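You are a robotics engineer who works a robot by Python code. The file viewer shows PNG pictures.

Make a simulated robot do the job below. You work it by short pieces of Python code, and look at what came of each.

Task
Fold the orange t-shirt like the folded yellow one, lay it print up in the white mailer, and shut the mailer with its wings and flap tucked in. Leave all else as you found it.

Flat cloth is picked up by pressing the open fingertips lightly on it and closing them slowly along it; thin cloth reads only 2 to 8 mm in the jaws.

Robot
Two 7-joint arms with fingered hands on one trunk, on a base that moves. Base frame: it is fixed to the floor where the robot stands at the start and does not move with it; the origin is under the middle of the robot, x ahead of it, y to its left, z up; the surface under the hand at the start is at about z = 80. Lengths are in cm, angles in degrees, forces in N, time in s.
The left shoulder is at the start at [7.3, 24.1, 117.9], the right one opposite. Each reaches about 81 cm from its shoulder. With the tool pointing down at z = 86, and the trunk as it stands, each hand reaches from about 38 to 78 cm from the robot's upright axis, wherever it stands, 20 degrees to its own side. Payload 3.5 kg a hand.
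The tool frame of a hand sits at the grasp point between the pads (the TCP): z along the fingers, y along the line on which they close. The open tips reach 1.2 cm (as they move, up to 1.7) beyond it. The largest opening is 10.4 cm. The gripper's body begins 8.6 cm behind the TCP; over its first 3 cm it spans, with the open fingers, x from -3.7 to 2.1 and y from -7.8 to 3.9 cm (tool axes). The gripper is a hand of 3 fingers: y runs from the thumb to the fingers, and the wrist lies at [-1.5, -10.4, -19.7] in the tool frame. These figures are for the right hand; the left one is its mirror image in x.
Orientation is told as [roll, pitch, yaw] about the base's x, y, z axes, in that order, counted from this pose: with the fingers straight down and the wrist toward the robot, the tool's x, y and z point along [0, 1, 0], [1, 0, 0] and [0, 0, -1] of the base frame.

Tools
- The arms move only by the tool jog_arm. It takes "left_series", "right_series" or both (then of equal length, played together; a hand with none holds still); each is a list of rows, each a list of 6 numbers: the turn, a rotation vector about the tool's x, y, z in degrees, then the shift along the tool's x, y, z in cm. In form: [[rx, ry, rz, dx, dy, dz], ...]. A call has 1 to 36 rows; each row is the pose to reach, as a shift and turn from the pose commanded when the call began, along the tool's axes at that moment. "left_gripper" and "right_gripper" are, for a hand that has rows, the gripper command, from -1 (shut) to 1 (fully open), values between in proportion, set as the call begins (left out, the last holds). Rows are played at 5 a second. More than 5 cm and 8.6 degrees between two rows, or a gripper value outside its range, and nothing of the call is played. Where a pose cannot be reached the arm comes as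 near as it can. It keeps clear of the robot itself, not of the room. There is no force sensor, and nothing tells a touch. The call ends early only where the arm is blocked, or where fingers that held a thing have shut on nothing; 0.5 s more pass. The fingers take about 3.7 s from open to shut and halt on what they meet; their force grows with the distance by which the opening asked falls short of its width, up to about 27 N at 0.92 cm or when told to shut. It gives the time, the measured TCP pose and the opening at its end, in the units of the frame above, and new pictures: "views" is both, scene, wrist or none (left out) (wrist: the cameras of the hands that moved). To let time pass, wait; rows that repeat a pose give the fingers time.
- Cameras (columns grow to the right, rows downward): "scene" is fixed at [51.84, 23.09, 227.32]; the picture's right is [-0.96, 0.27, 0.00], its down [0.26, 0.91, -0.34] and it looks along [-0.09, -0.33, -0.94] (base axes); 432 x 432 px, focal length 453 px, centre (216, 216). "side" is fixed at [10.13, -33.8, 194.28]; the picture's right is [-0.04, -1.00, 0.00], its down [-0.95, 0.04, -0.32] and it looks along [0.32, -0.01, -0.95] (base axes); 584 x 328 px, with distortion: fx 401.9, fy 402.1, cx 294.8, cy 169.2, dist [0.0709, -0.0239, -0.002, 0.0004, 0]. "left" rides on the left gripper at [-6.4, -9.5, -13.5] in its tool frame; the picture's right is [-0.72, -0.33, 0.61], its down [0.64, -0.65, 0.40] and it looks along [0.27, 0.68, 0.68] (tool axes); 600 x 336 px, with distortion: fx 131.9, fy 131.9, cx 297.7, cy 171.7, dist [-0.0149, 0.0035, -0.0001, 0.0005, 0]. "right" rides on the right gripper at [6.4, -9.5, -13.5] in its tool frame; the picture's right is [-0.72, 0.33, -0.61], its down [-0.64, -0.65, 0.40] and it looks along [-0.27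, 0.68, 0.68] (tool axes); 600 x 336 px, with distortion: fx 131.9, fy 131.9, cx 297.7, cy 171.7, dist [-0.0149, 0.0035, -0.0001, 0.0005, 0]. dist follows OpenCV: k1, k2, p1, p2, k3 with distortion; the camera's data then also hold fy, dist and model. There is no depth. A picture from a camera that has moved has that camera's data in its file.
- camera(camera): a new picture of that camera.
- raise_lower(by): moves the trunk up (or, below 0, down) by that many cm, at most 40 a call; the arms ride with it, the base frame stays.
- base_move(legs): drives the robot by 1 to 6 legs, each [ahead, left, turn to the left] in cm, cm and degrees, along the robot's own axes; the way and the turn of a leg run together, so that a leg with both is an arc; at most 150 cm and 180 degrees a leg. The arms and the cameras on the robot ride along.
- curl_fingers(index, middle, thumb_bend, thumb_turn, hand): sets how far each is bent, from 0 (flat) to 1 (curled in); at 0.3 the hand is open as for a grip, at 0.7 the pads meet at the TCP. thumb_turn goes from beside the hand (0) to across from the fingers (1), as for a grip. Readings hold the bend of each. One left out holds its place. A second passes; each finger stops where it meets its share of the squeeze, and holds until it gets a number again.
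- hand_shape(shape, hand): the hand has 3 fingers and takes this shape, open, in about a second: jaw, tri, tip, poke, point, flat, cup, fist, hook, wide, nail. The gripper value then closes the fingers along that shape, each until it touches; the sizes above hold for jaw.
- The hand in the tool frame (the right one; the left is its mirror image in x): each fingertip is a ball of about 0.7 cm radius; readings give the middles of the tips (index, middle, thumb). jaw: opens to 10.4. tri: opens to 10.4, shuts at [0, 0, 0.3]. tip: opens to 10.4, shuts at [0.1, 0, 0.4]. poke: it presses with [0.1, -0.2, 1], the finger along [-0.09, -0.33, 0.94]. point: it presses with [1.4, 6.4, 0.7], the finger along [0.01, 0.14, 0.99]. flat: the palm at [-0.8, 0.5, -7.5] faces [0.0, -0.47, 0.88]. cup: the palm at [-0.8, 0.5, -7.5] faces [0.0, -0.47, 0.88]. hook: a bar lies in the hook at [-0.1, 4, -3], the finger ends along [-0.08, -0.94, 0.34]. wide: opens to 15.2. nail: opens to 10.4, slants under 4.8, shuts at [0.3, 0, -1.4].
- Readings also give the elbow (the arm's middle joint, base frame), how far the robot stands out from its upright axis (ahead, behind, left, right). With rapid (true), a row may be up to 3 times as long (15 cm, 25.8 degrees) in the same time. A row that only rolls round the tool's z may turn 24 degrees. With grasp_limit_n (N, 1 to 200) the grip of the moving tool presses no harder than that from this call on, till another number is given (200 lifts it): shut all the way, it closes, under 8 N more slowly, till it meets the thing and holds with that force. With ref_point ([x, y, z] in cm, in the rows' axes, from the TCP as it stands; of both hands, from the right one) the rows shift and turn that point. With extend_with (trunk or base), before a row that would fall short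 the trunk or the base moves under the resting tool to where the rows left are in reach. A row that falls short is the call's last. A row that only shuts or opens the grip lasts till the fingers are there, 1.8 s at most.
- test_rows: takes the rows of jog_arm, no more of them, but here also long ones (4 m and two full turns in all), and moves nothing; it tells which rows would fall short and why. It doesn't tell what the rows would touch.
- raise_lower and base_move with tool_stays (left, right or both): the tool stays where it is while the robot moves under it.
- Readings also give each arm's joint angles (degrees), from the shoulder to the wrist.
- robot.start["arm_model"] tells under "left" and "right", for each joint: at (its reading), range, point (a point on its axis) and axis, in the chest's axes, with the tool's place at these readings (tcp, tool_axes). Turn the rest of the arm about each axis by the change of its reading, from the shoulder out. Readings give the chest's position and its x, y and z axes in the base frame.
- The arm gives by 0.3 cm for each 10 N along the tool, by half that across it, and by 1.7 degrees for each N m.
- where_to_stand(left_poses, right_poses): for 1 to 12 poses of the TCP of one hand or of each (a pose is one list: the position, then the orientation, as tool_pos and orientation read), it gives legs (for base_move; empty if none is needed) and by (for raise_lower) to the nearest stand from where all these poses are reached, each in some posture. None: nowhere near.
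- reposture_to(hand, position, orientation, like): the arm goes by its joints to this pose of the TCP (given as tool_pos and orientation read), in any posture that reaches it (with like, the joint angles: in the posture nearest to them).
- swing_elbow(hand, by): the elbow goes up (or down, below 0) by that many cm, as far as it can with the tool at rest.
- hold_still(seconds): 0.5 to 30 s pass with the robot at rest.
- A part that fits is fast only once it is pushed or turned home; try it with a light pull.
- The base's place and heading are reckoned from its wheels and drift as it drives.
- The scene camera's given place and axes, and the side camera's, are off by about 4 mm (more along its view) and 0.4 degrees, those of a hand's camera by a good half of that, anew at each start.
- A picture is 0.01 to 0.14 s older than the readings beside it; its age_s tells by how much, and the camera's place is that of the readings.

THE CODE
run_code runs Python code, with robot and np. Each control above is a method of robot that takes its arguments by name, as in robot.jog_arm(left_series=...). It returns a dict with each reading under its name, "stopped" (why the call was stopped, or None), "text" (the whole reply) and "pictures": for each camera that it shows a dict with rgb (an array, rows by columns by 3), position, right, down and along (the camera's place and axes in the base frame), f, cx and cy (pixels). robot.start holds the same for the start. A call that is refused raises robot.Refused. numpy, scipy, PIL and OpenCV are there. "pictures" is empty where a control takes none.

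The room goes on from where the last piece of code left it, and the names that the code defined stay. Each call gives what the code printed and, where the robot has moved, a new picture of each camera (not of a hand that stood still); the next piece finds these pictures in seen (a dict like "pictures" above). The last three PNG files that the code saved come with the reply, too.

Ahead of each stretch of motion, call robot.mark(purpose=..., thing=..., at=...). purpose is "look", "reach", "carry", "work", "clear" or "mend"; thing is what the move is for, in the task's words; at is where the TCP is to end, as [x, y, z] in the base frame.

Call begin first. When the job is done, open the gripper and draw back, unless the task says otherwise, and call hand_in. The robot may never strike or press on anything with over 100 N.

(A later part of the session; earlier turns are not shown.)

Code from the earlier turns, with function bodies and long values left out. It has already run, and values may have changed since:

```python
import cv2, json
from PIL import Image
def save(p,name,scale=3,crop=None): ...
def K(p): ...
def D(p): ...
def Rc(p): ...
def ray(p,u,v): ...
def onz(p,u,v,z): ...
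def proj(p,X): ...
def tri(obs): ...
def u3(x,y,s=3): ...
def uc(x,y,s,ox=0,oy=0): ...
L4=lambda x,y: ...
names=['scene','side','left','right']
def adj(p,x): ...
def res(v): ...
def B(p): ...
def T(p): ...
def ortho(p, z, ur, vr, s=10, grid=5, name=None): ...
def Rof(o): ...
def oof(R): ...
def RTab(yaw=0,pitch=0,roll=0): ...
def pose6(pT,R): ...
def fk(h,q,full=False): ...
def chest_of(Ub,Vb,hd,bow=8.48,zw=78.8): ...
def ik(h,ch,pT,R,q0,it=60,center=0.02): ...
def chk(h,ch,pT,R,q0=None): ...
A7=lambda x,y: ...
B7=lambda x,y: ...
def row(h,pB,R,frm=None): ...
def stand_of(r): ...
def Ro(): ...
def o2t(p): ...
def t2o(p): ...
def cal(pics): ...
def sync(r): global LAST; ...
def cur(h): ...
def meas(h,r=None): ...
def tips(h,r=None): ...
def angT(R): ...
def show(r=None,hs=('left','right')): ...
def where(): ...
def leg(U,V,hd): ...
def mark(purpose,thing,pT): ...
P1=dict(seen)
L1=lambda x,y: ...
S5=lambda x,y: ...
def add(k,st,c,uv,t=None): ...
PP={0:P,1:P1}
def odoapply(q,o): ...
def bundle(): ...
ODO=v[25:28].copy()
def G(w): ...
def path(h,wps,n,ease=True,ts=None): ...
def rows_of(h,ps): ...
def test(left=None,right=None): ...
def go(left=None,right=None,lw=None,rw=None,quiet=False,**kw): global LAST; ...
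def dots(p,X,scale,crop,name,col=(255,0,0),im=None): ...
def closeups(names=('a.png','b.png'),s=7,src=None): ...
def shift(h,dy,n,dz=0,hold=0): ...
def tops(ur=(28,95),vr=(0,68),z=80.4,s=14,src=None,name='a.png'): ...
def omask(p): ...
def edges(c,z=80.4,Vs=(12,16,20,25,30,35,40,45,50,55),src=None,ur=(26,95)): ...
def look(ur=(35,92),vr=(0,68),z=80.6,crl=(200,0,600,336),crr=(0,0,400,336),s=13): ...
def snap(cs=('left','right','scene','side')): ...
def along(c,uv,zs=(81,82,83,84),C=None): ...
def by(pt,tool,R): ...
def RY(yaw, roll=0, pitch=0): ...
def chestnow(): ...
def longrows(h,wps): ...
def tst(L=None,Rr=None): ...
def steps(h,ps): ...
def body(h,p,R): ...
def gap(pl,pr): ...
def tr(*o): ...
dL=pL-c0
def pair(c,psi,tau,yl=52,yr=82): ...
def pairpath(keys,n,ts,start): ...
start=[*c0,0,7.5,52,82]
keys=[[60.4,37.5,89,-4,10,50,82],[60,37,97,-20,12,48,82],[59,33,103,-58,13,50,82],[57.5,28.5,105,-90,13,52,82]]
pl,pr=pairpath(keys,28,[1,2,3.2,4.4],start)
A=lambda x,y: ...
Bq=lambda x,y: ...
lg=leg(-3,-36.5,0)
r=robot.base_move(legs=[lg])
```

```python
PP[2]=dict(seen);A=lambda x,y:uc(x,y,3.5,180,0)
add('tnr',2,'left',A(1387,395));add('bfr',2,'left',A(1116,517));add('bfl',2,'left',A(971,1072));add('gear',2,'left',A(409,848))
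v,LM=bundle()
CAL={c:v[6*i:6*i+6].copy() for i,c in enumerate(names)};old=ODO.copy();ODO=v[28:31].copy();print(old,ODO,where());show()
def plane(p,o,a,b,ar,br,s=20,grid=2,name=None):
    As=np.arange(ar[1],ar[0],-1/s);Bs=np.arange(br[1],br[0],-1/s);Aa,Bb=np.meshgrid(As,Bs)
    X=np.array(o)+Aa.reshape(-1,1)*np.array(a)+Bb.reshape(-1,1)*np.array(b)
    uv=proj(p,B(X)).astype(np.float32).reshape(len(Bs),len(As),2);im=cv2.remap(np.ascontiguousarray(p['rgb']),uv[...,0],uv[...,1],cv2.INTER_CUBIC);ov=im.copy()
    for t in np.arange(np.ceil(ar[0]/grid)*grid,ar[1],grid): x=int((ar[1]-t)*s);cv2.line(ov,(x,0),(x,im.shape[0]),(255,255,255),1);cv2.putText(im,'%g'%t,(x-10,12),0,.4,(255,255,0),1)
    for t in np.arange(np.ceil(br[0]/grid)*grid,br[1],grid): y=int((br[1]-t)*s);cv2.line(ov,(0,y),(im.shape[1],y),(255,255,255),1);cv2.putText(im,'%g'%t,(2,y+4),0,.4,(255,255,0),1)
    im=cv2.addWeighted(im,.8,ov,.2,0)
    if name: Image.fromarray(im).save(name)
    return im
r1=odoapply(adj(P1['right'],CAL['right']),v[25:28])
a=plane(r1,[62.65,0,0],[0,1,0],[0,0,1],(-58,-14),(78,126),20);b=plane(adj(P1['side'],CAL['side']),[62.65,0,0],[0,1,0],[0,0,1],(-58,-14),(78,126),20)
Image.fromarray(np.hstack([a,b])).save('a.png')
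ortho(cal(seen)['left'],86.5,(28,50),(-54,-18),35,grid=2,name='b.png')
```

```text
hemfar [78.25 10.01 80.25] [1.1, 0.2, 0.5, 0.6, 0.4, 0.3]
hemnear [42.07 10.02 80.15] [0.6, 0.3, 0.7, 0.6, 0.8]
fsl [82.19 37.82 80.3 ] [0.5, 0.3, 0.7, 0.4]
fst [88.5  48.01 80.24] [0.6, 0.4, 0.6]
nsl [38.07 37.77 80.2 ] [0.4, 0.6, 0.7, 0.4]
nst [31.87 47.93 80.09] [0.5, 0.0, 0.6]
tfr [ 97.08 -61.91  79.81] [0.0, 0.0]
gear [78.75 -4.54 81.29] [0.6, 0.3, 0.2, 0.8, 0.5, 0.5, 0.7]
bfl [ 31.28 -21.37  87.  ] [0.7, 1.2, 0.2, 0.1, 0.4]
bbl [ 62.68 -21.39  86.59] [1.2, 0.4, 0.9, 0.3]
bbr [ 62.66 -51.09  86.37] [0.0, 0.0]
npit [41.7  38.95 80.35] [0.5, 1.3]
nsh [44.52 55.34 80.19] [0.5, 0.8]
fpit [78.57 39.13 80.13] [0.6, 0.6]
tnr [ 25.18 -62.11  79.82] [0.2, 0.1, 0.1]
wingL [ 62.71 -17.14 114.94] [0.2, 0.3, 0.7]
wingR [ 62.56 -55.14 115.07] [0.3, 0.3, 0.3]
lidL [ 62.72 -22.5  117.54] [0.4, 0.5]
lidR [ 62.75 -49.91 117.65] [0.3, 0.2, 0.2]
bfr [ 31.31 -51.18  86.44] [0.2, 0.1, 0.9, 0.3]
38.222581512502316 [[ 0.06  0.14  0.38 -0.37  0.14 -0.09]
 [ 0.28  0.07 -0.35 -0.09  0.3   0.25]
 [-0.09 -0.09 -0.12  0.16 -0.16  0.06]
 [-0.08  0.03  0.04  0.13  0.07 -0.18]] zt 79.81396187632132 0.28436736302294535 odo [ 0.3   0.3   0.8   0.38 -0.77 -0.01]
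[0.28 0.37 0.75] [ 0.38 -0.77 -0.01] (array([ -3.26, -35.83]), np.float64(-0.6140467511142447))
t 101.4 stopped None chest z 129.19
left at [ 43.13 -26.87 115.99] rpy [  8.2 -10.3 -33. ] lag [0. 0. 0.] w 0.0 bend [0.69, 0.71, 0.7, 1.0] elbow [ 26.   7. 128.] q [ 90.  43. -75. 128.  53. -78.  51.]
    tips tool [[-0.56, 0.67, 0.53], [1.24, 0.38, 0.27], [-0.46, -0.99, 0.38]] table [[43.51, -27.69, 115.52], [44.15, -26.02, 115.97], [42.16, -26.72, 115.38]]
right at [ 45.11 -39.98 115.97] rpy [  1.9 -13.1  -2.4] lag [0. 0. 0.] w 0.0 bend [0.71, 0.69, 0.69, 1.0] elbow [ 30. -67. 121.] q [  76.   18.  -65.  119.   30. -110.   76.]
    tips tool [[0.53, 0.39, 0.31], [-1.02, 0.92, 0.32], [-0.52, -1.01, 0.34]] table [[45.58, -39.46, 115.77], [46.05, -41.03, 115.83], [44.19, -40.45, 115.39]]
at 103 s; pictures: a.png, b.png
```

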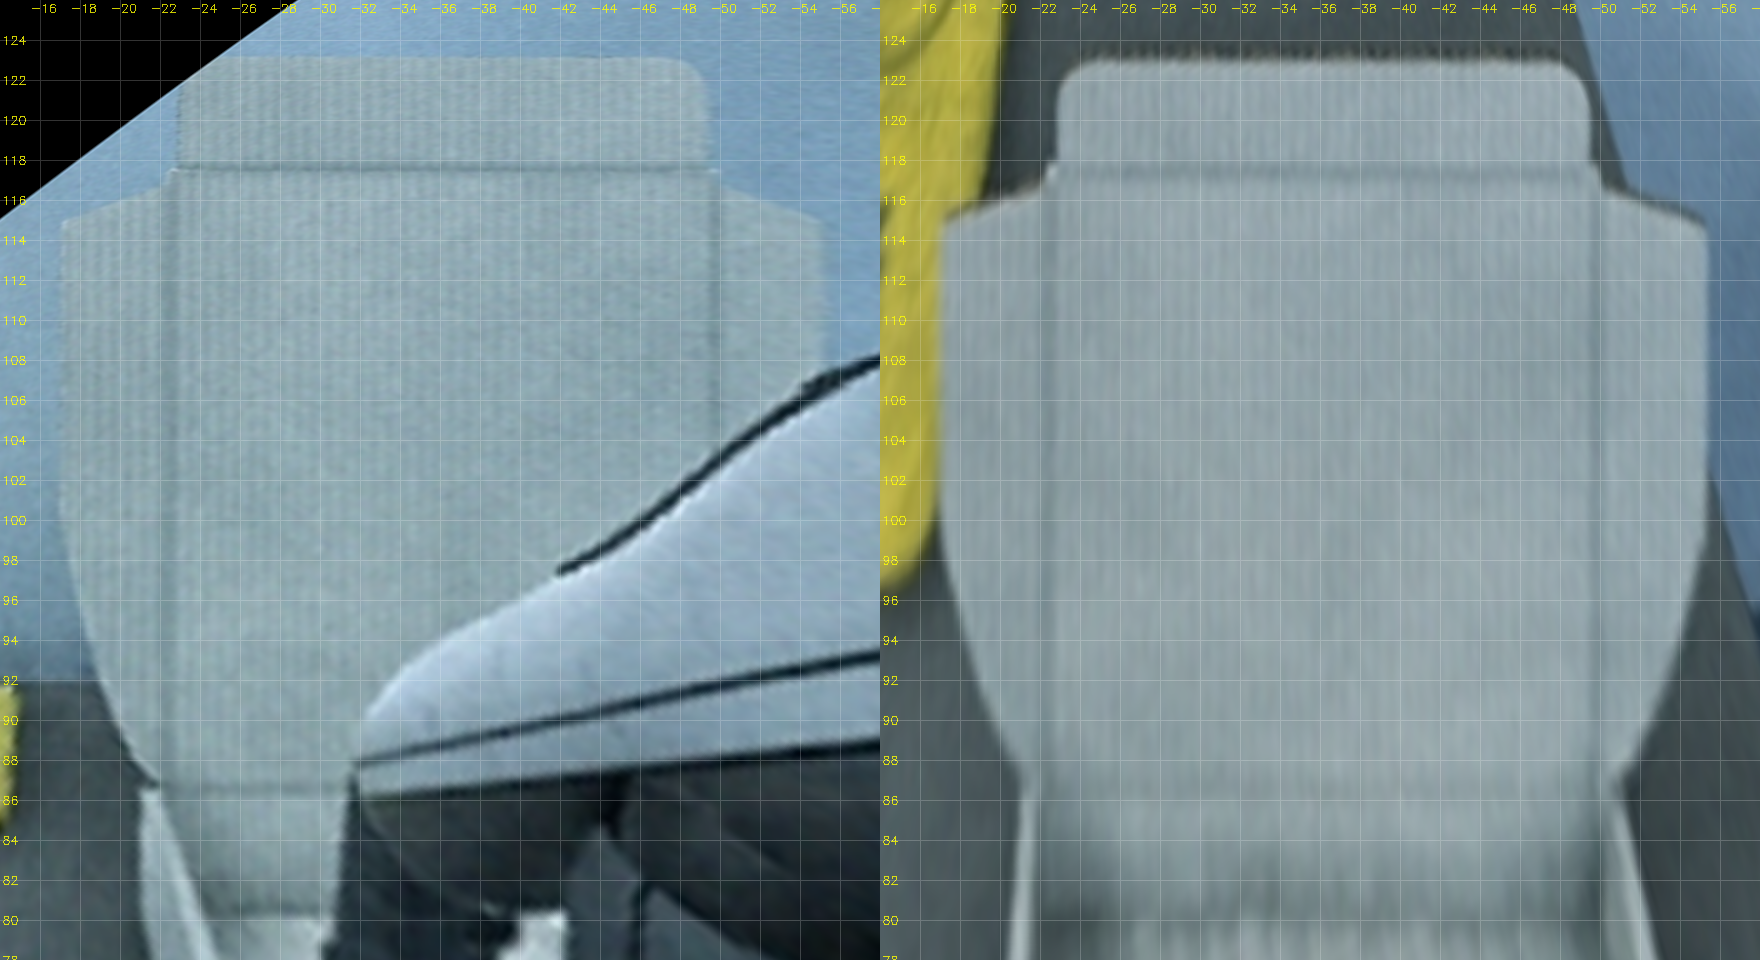

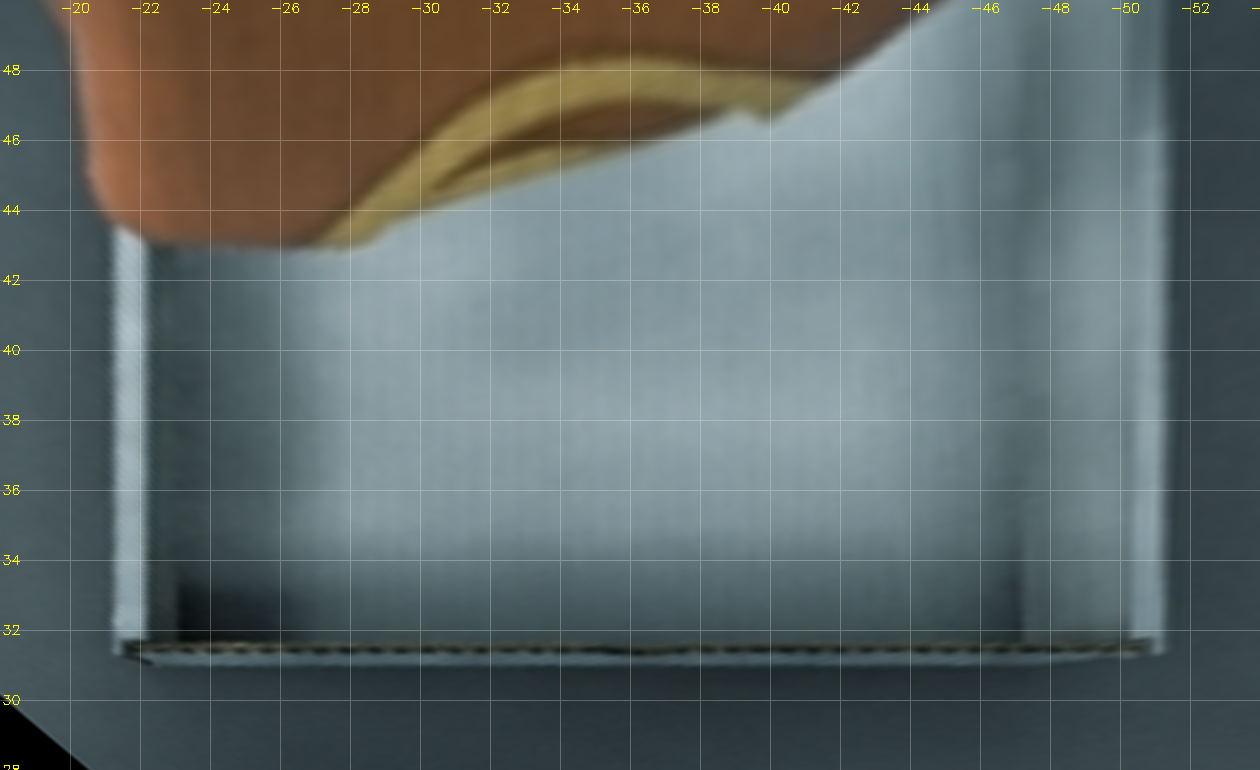

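```python
def pairstate():
    (a,Ra),(b,Rb)=cur('left'),cur('right');d=a-b;psi=np.degrees(np.arctan2(d[1],d[0])-np.arctan2(dL[1],dL[0]));psi=(psi+180)%360-180
    return (a+b)/2,psi
c,psi=pairstate();print(c,psi)
keys=[[39.5,-36.3,109,-89,14,52,82],[37.6,-37,103.6,-91,14,52,82],[40.5,-37,101.0,-91,12,52,82],[45.5,-37,97,-90.5,9,52,82]]
pl,pr=pairpath(keys,22,[1.2,2.3,3.1,4.2],[*c,psi,13,52,82]);print(steps('left',pl),steps('right',pr),gap(pl,pr).min())
if test(pl,pr):
    r=go(pl,pr)
    seen=snap();save(seen['left'],'a.png',4,(230,60,600,336));save(seen['right'],'b.png',4,(0,60,370,336));save(seen['scene'],'c.png',8,(140,70,290,220))
```

```text
[ 44.12 -33.43 115.98] -83.7893724518608
(np.float64(1.34), np.float64(0.84)) (np.float64(1.43), np.float64(0.84)) 2.3
['every row is in reach']
t 112.4 stopped None chest z 129.28
left at [ 45.27 -30.33  96.96] rpy [  5.6  -7.1 -38.6] lag [-0.01  0.03 -0.04] w 0.0 bend [0.69, 0.71, 0.7, 1.0] elbow [ 26.   4. 119.] q [ 70.  36. -89. 111.  32. -56.  49.]
    tips tool [[-0.56, 0.67, 0.53], [1.24, 0.38, 0.27], [-0.55, -1.07, 0.41]] table [[45.53, -31.18, 96.47], [46.37, -29.59, 96.86], [44.17, -30.09, 96.37]]
right at [ 45.72 -43.61  97.03] rpy [ 1.1 -8.8 -8.7] lag [-0.    0.03  0.03] w 0.0 bend [0.71, 0.68, 0.69, 1.0] elbow [ 26. -71. 115.] q [ 64.  26. -84. 111.  16. -91.  90.]
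    tips tool [[0.57, 0.37, 0.38], [-1.02, 0.92, 0.32], [-0.67, -0.97, 0.3]] table [[46.22, -43.1, 96.72], [46.52, -44.76, 96.84], [44.72, -44.13, 96.57]]
at 113 s; pictures: scene, right, left, side, a.png, b.png, c.png
```

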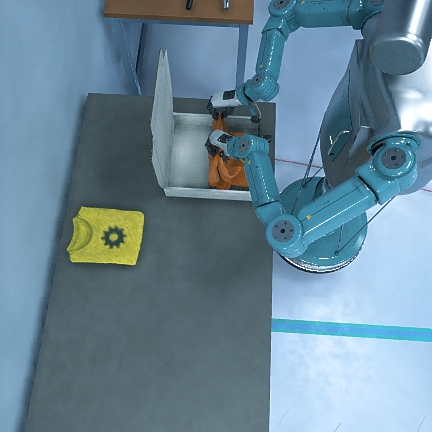

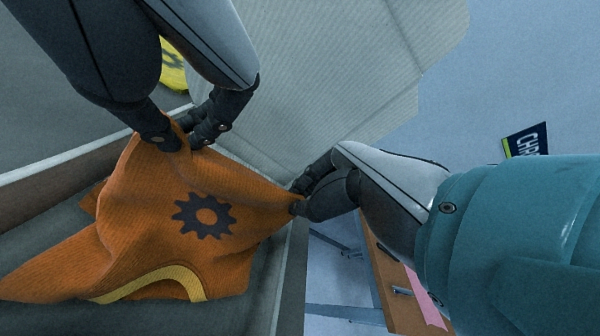

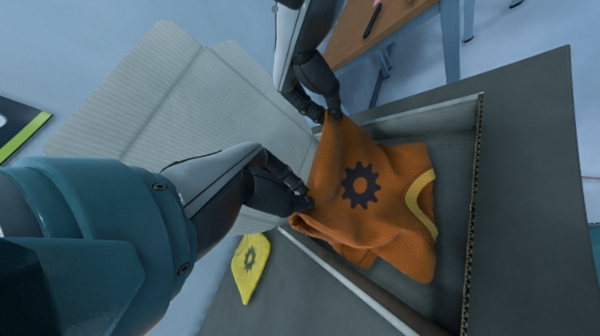

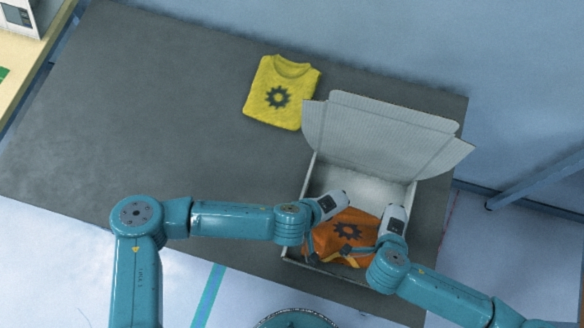

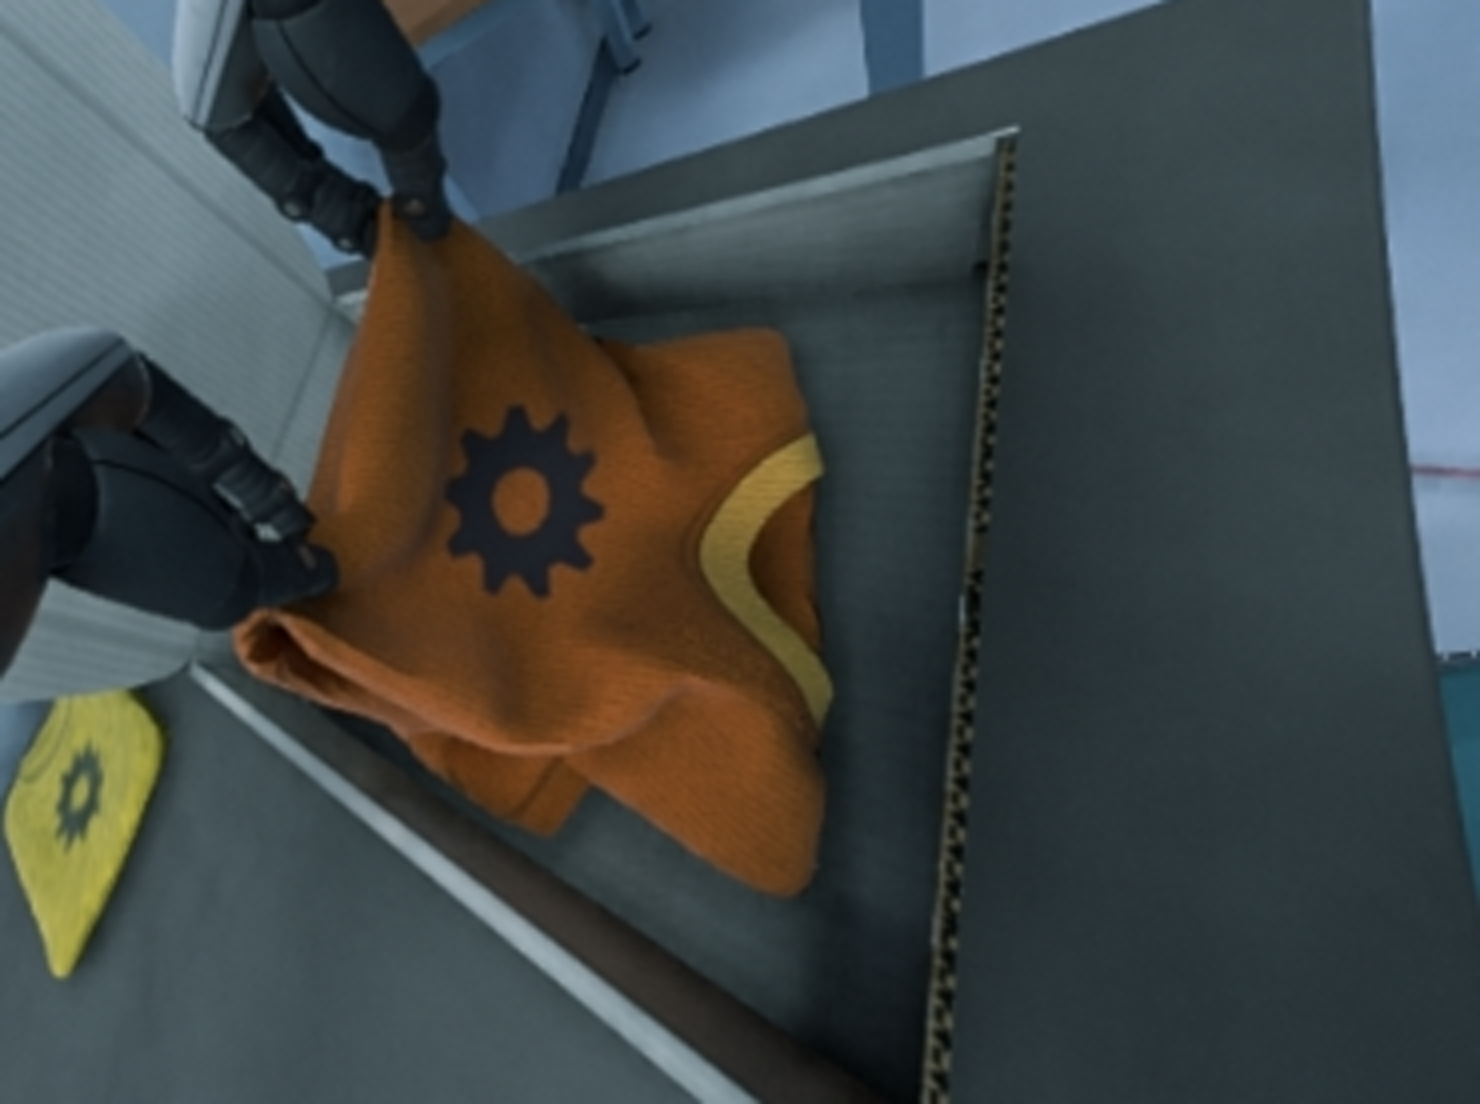

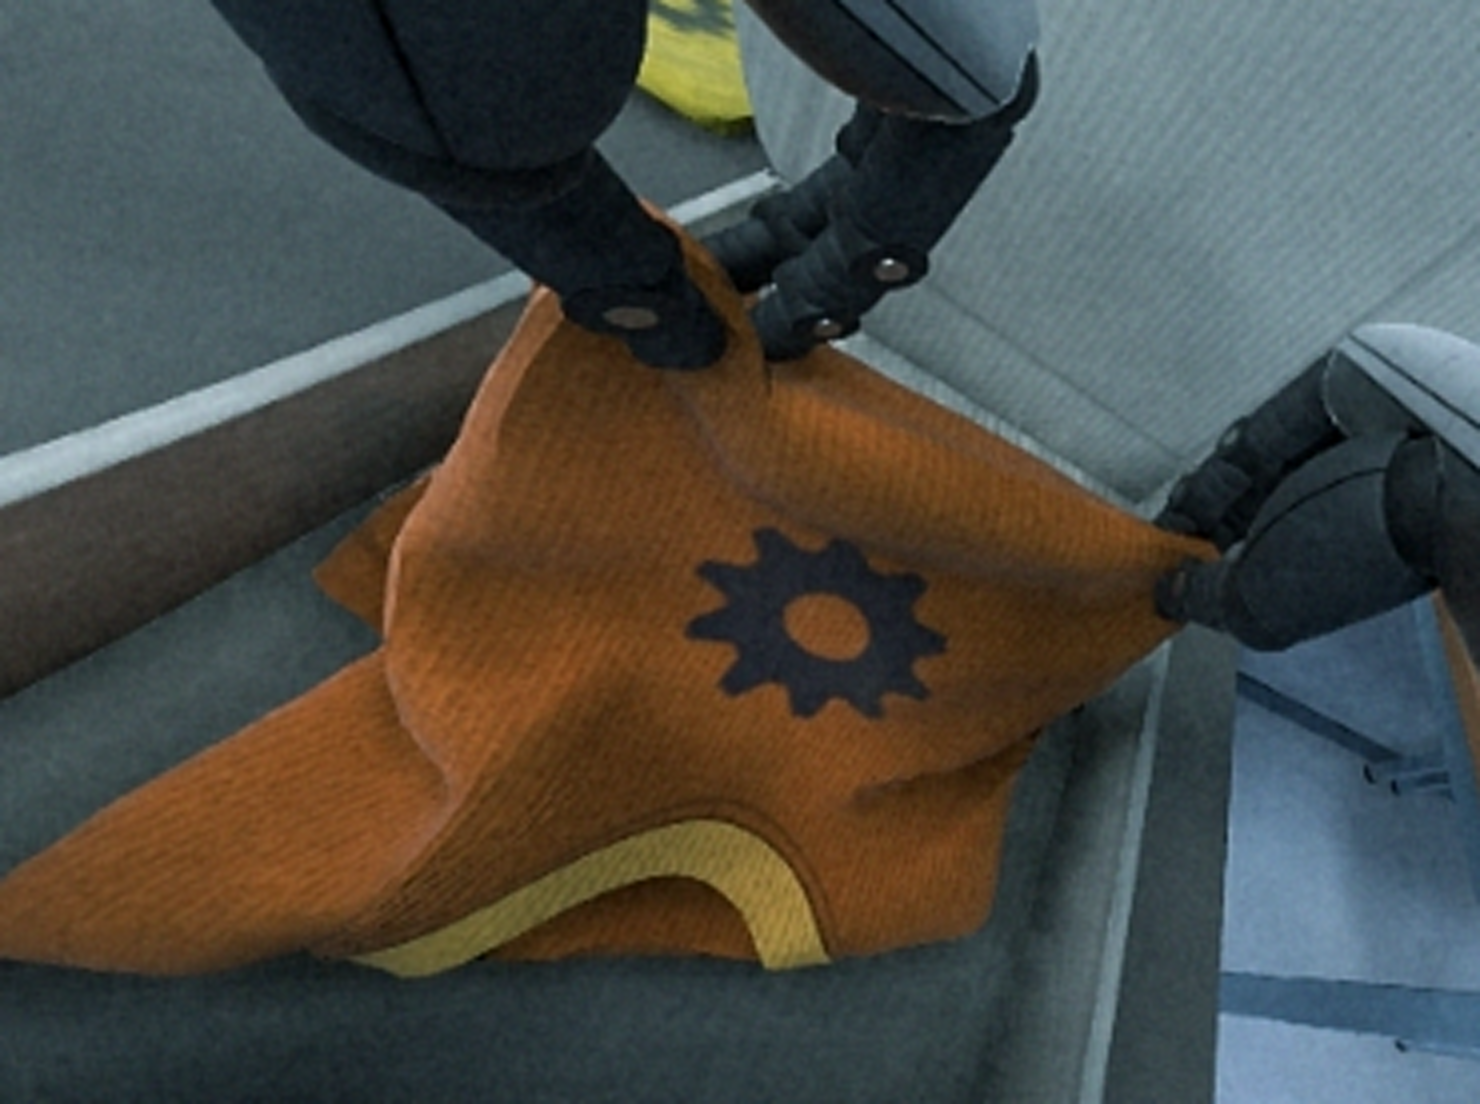

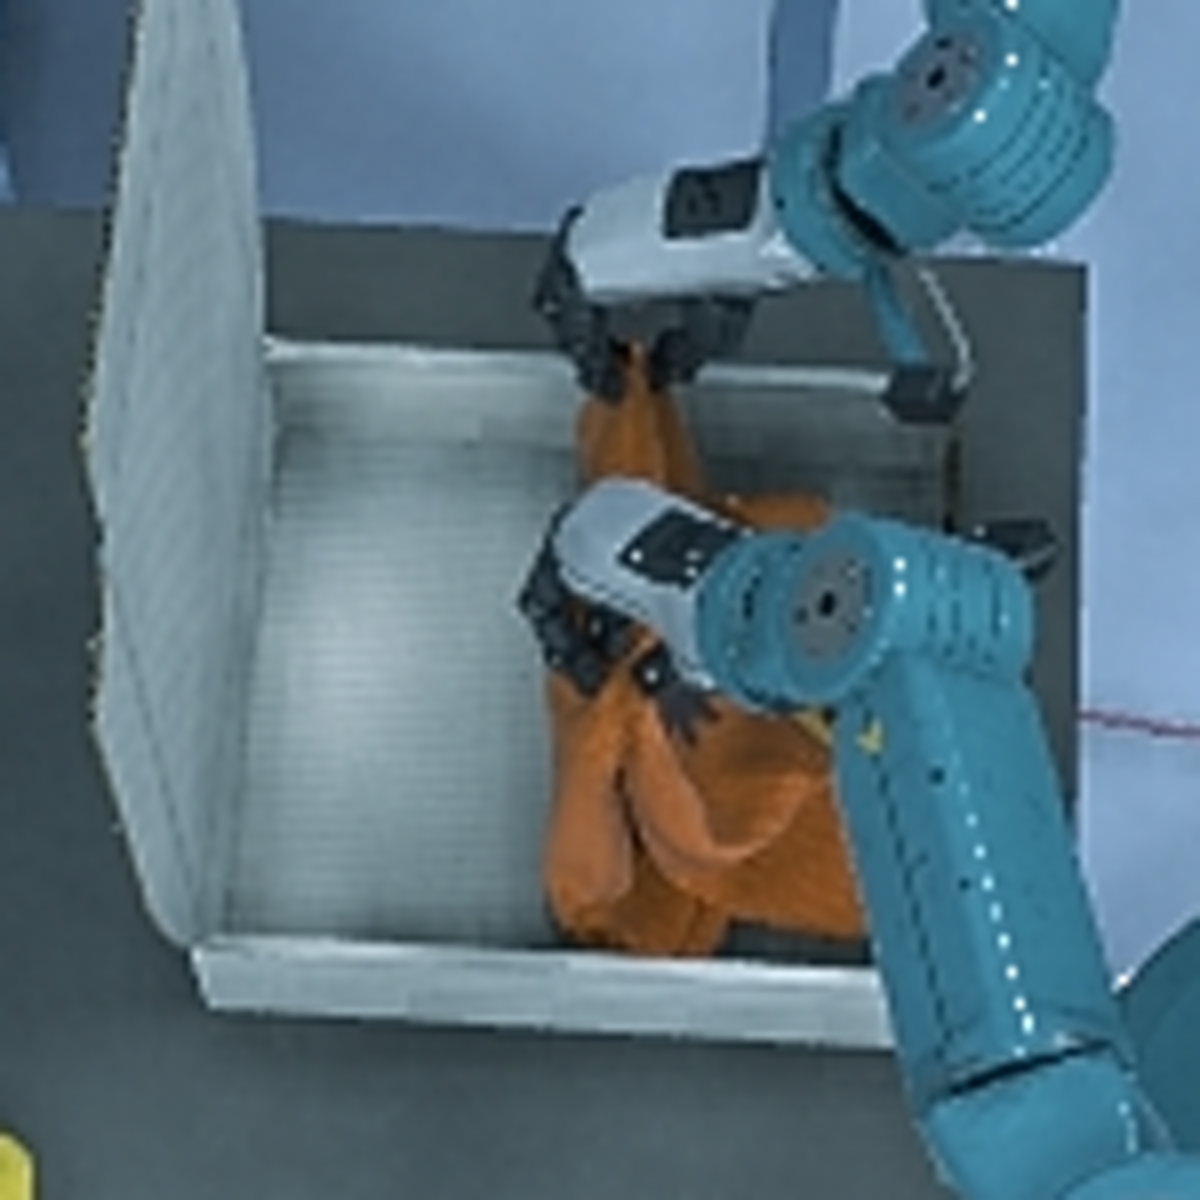

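```python
C=cal(seen);A=lambda x,y:uc(x,y,4,230,60);Bq=lambda x,y:uc(x,y,4,0,60)
print('gear',tr(('left',A(521,501)),('right',Bq(827,626))))
print('collar R in',tr(('left',A(822,472)),('right',Bq(765,968))))
print('collar R out',tr(('left',A(812,433)),('right',Bq(830,962))))
print('collar L',tr(('left',A(833,690)),('right',Bq(415,976))))
print('front neck low',tr(('left',A(700,550)),('right',Bq(690,820))))
print('sh R',tr(('left',A(780,332)),('right',Bq(985,930))))
print('hem L',tr(('left',A(550,835)),('right',Bq(314,573))))
along('left',A(795,895),zs=(80.5,81,82),C=C)
save(seen['left'],'a.png',10,(380,130,470,290));save(seen['right'],'b.png',7,(0,240,260,320));save(seen['side'],'c.png',12,(290,185,400,285))
```

```text
gear (array([ 43.15, -36.19,  87.51]), [0.07, 0.07])
collar R in (array([ 34.92, -40.35,  82.79]), [0.07, 0.07])
collar R out (array([ 35.34, -42.2 ,  82.35]), [0.15, 0.15])
collar L (array([ 33.95, -32.82,  82.03]), [0.12, 0.12])
front neck low (array([ 37.65, -36.11,  84.56]), [0.0, 0.0])
sh R (array([ 36.97, -47.69,  81.36]), [0.18, 0.18])
hem L (array([ 41.11, -23.99,  82.28]), [0.01, 0.01])
left [428.4 283.4] [[34.4, -26.1, 80.5], [34.4, -26.2, 81.0], [34.3, -26.3, 82.0]]
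at 113 s; pictures: a.png, b.png, c.png
```

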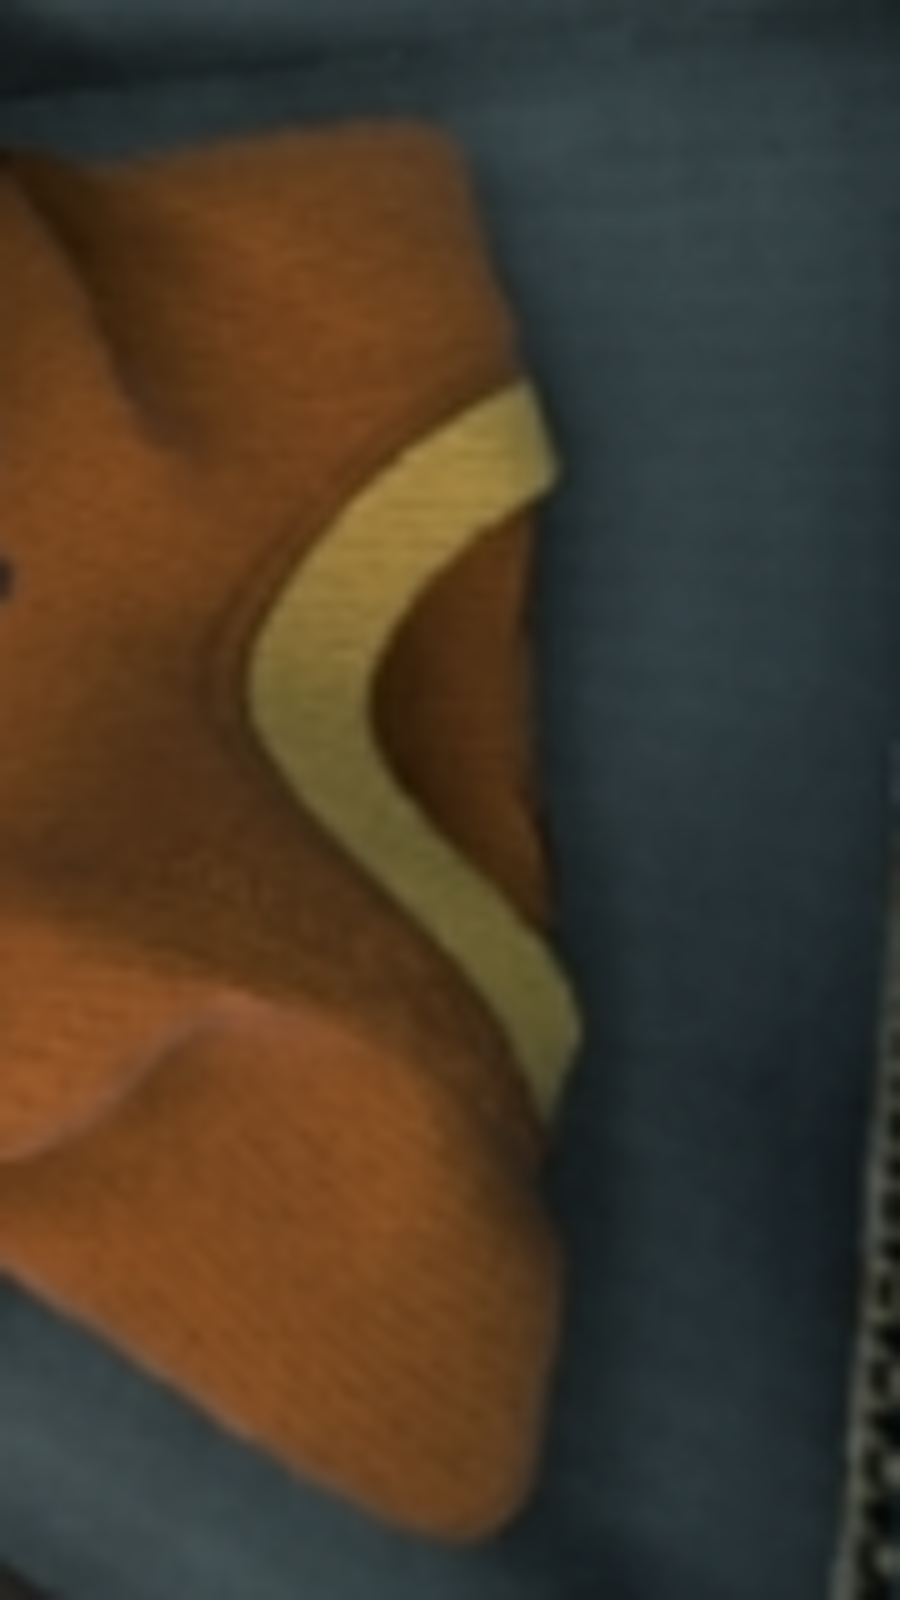

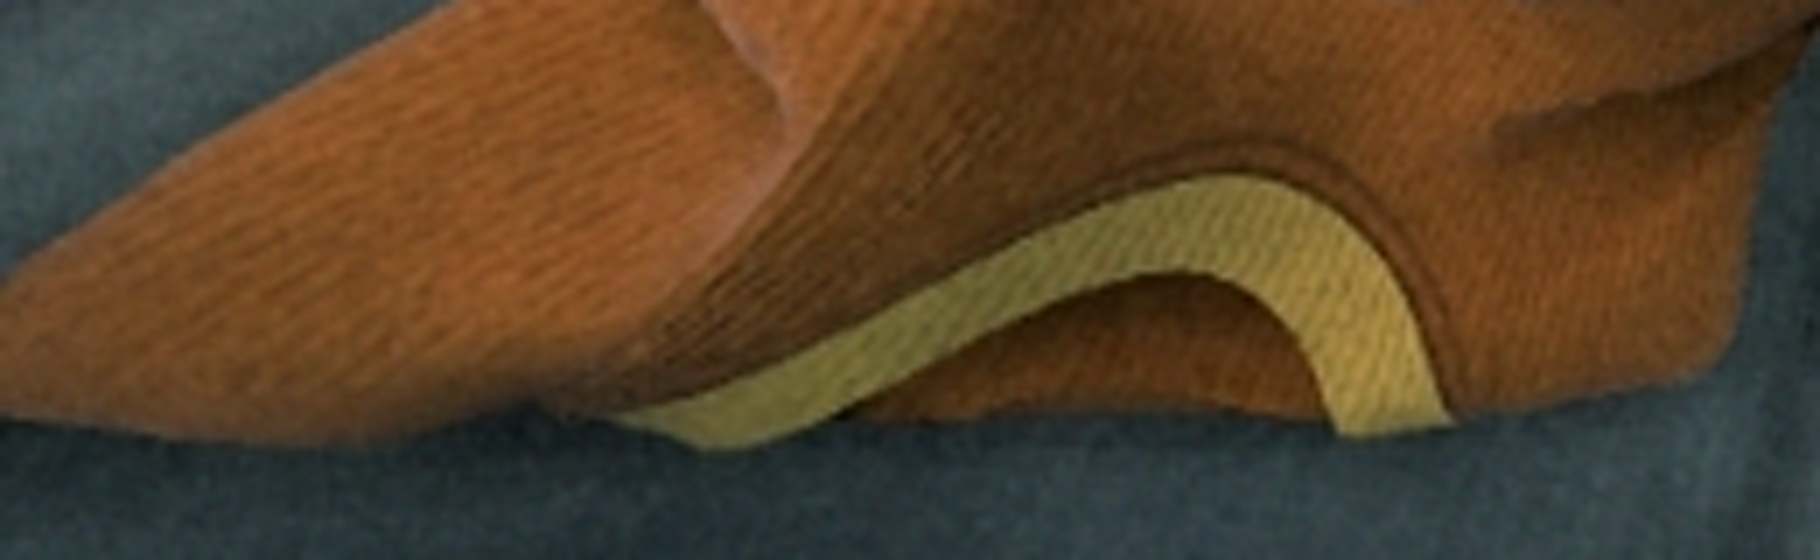

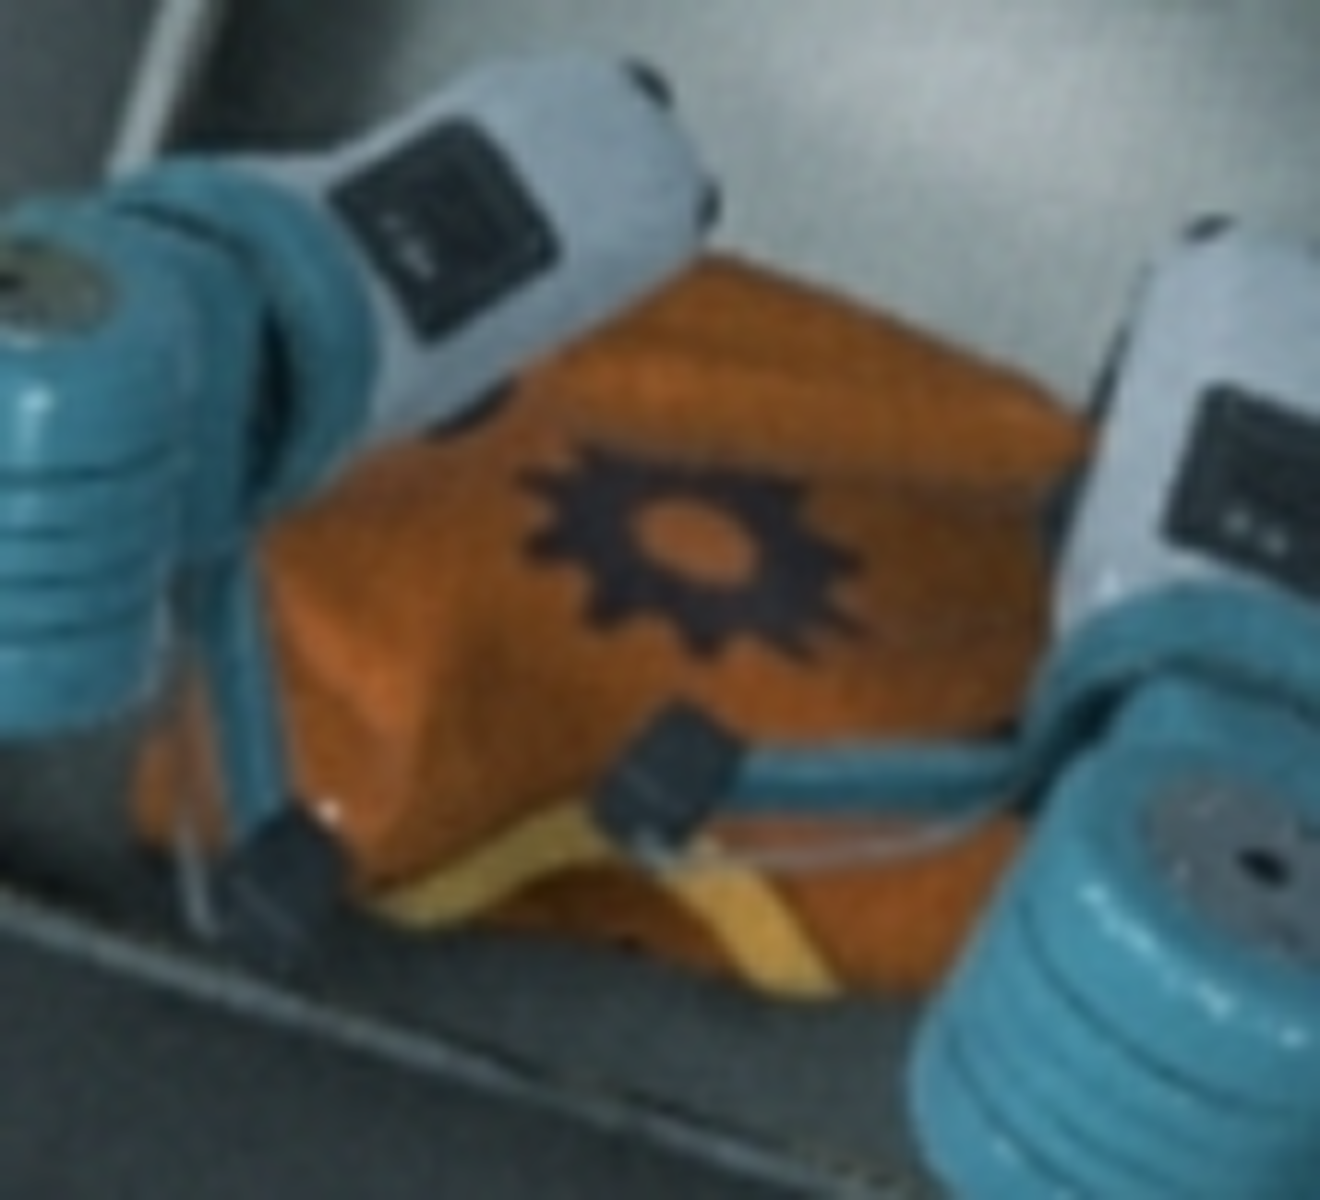

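```python
c,psi=pairstate()
keys=[[48.3,-37,97.6,-90.5,8,52,82],[51.3,-37,96.8,-90.5,7,52,82]]
pl,pr=pairpath(keys,8,[1,2],[*c,psi,9,52,82])
if test(pl,pr):
    r=go(pl,pr)
    seen=snap();save(seen['left'],'a.png',4,(230,60,600,336));save(seen['right'],'b.png',4,(0,60,370,336));save(seen['side'],'c.png',10,(280,165,420,295))
```

```text
['every row is in reach']
t 115.4 stopped None chest z 129.18
left at [ 51.1  -30.31  96.77] rpy [  4.   -5.5 -38.5] lag [ 0.02  0.05 -0.03] w 0.0 bend [0.69, 0.71, 0.7, 1.0] elbow [ 28.   1. 120.] q [ 75.  32. -90.  95.  44. -48.  39.]
    tips tool [[-0.56, 0.67, 0.53], [1.24, 0.38, 0.27], [-0.39, -1.0, 0.35]] table [[51.34, -31.17, 96.27], [52.19, -29.57, 96.62], [50.12, -30.0, 96.3]]
right at [ 51.43 -43.6   96.79] rpy [ 0.9 -6.6 -8.6] lag [-0.09  0.04 -0.01] w 0.0 bend [0.71, 0.68, 0.69, 1.0] elbow [ 27. -69. 117.] q [ 68.  23. -82.  96.  22. -82.  84.]
    tips tool [[0.57, 0.37, 0.38], [-1.02, 0.92, 0.32], [-0.67, -0.97, 0.3]] table [[51.93, -43.09, 96.46], [52.22, -44.75, 96.56], [50.42, -44.12, 96.37]]
at 116 s; pictures: scene, right, left, side, a.png, b.png, c.png
```

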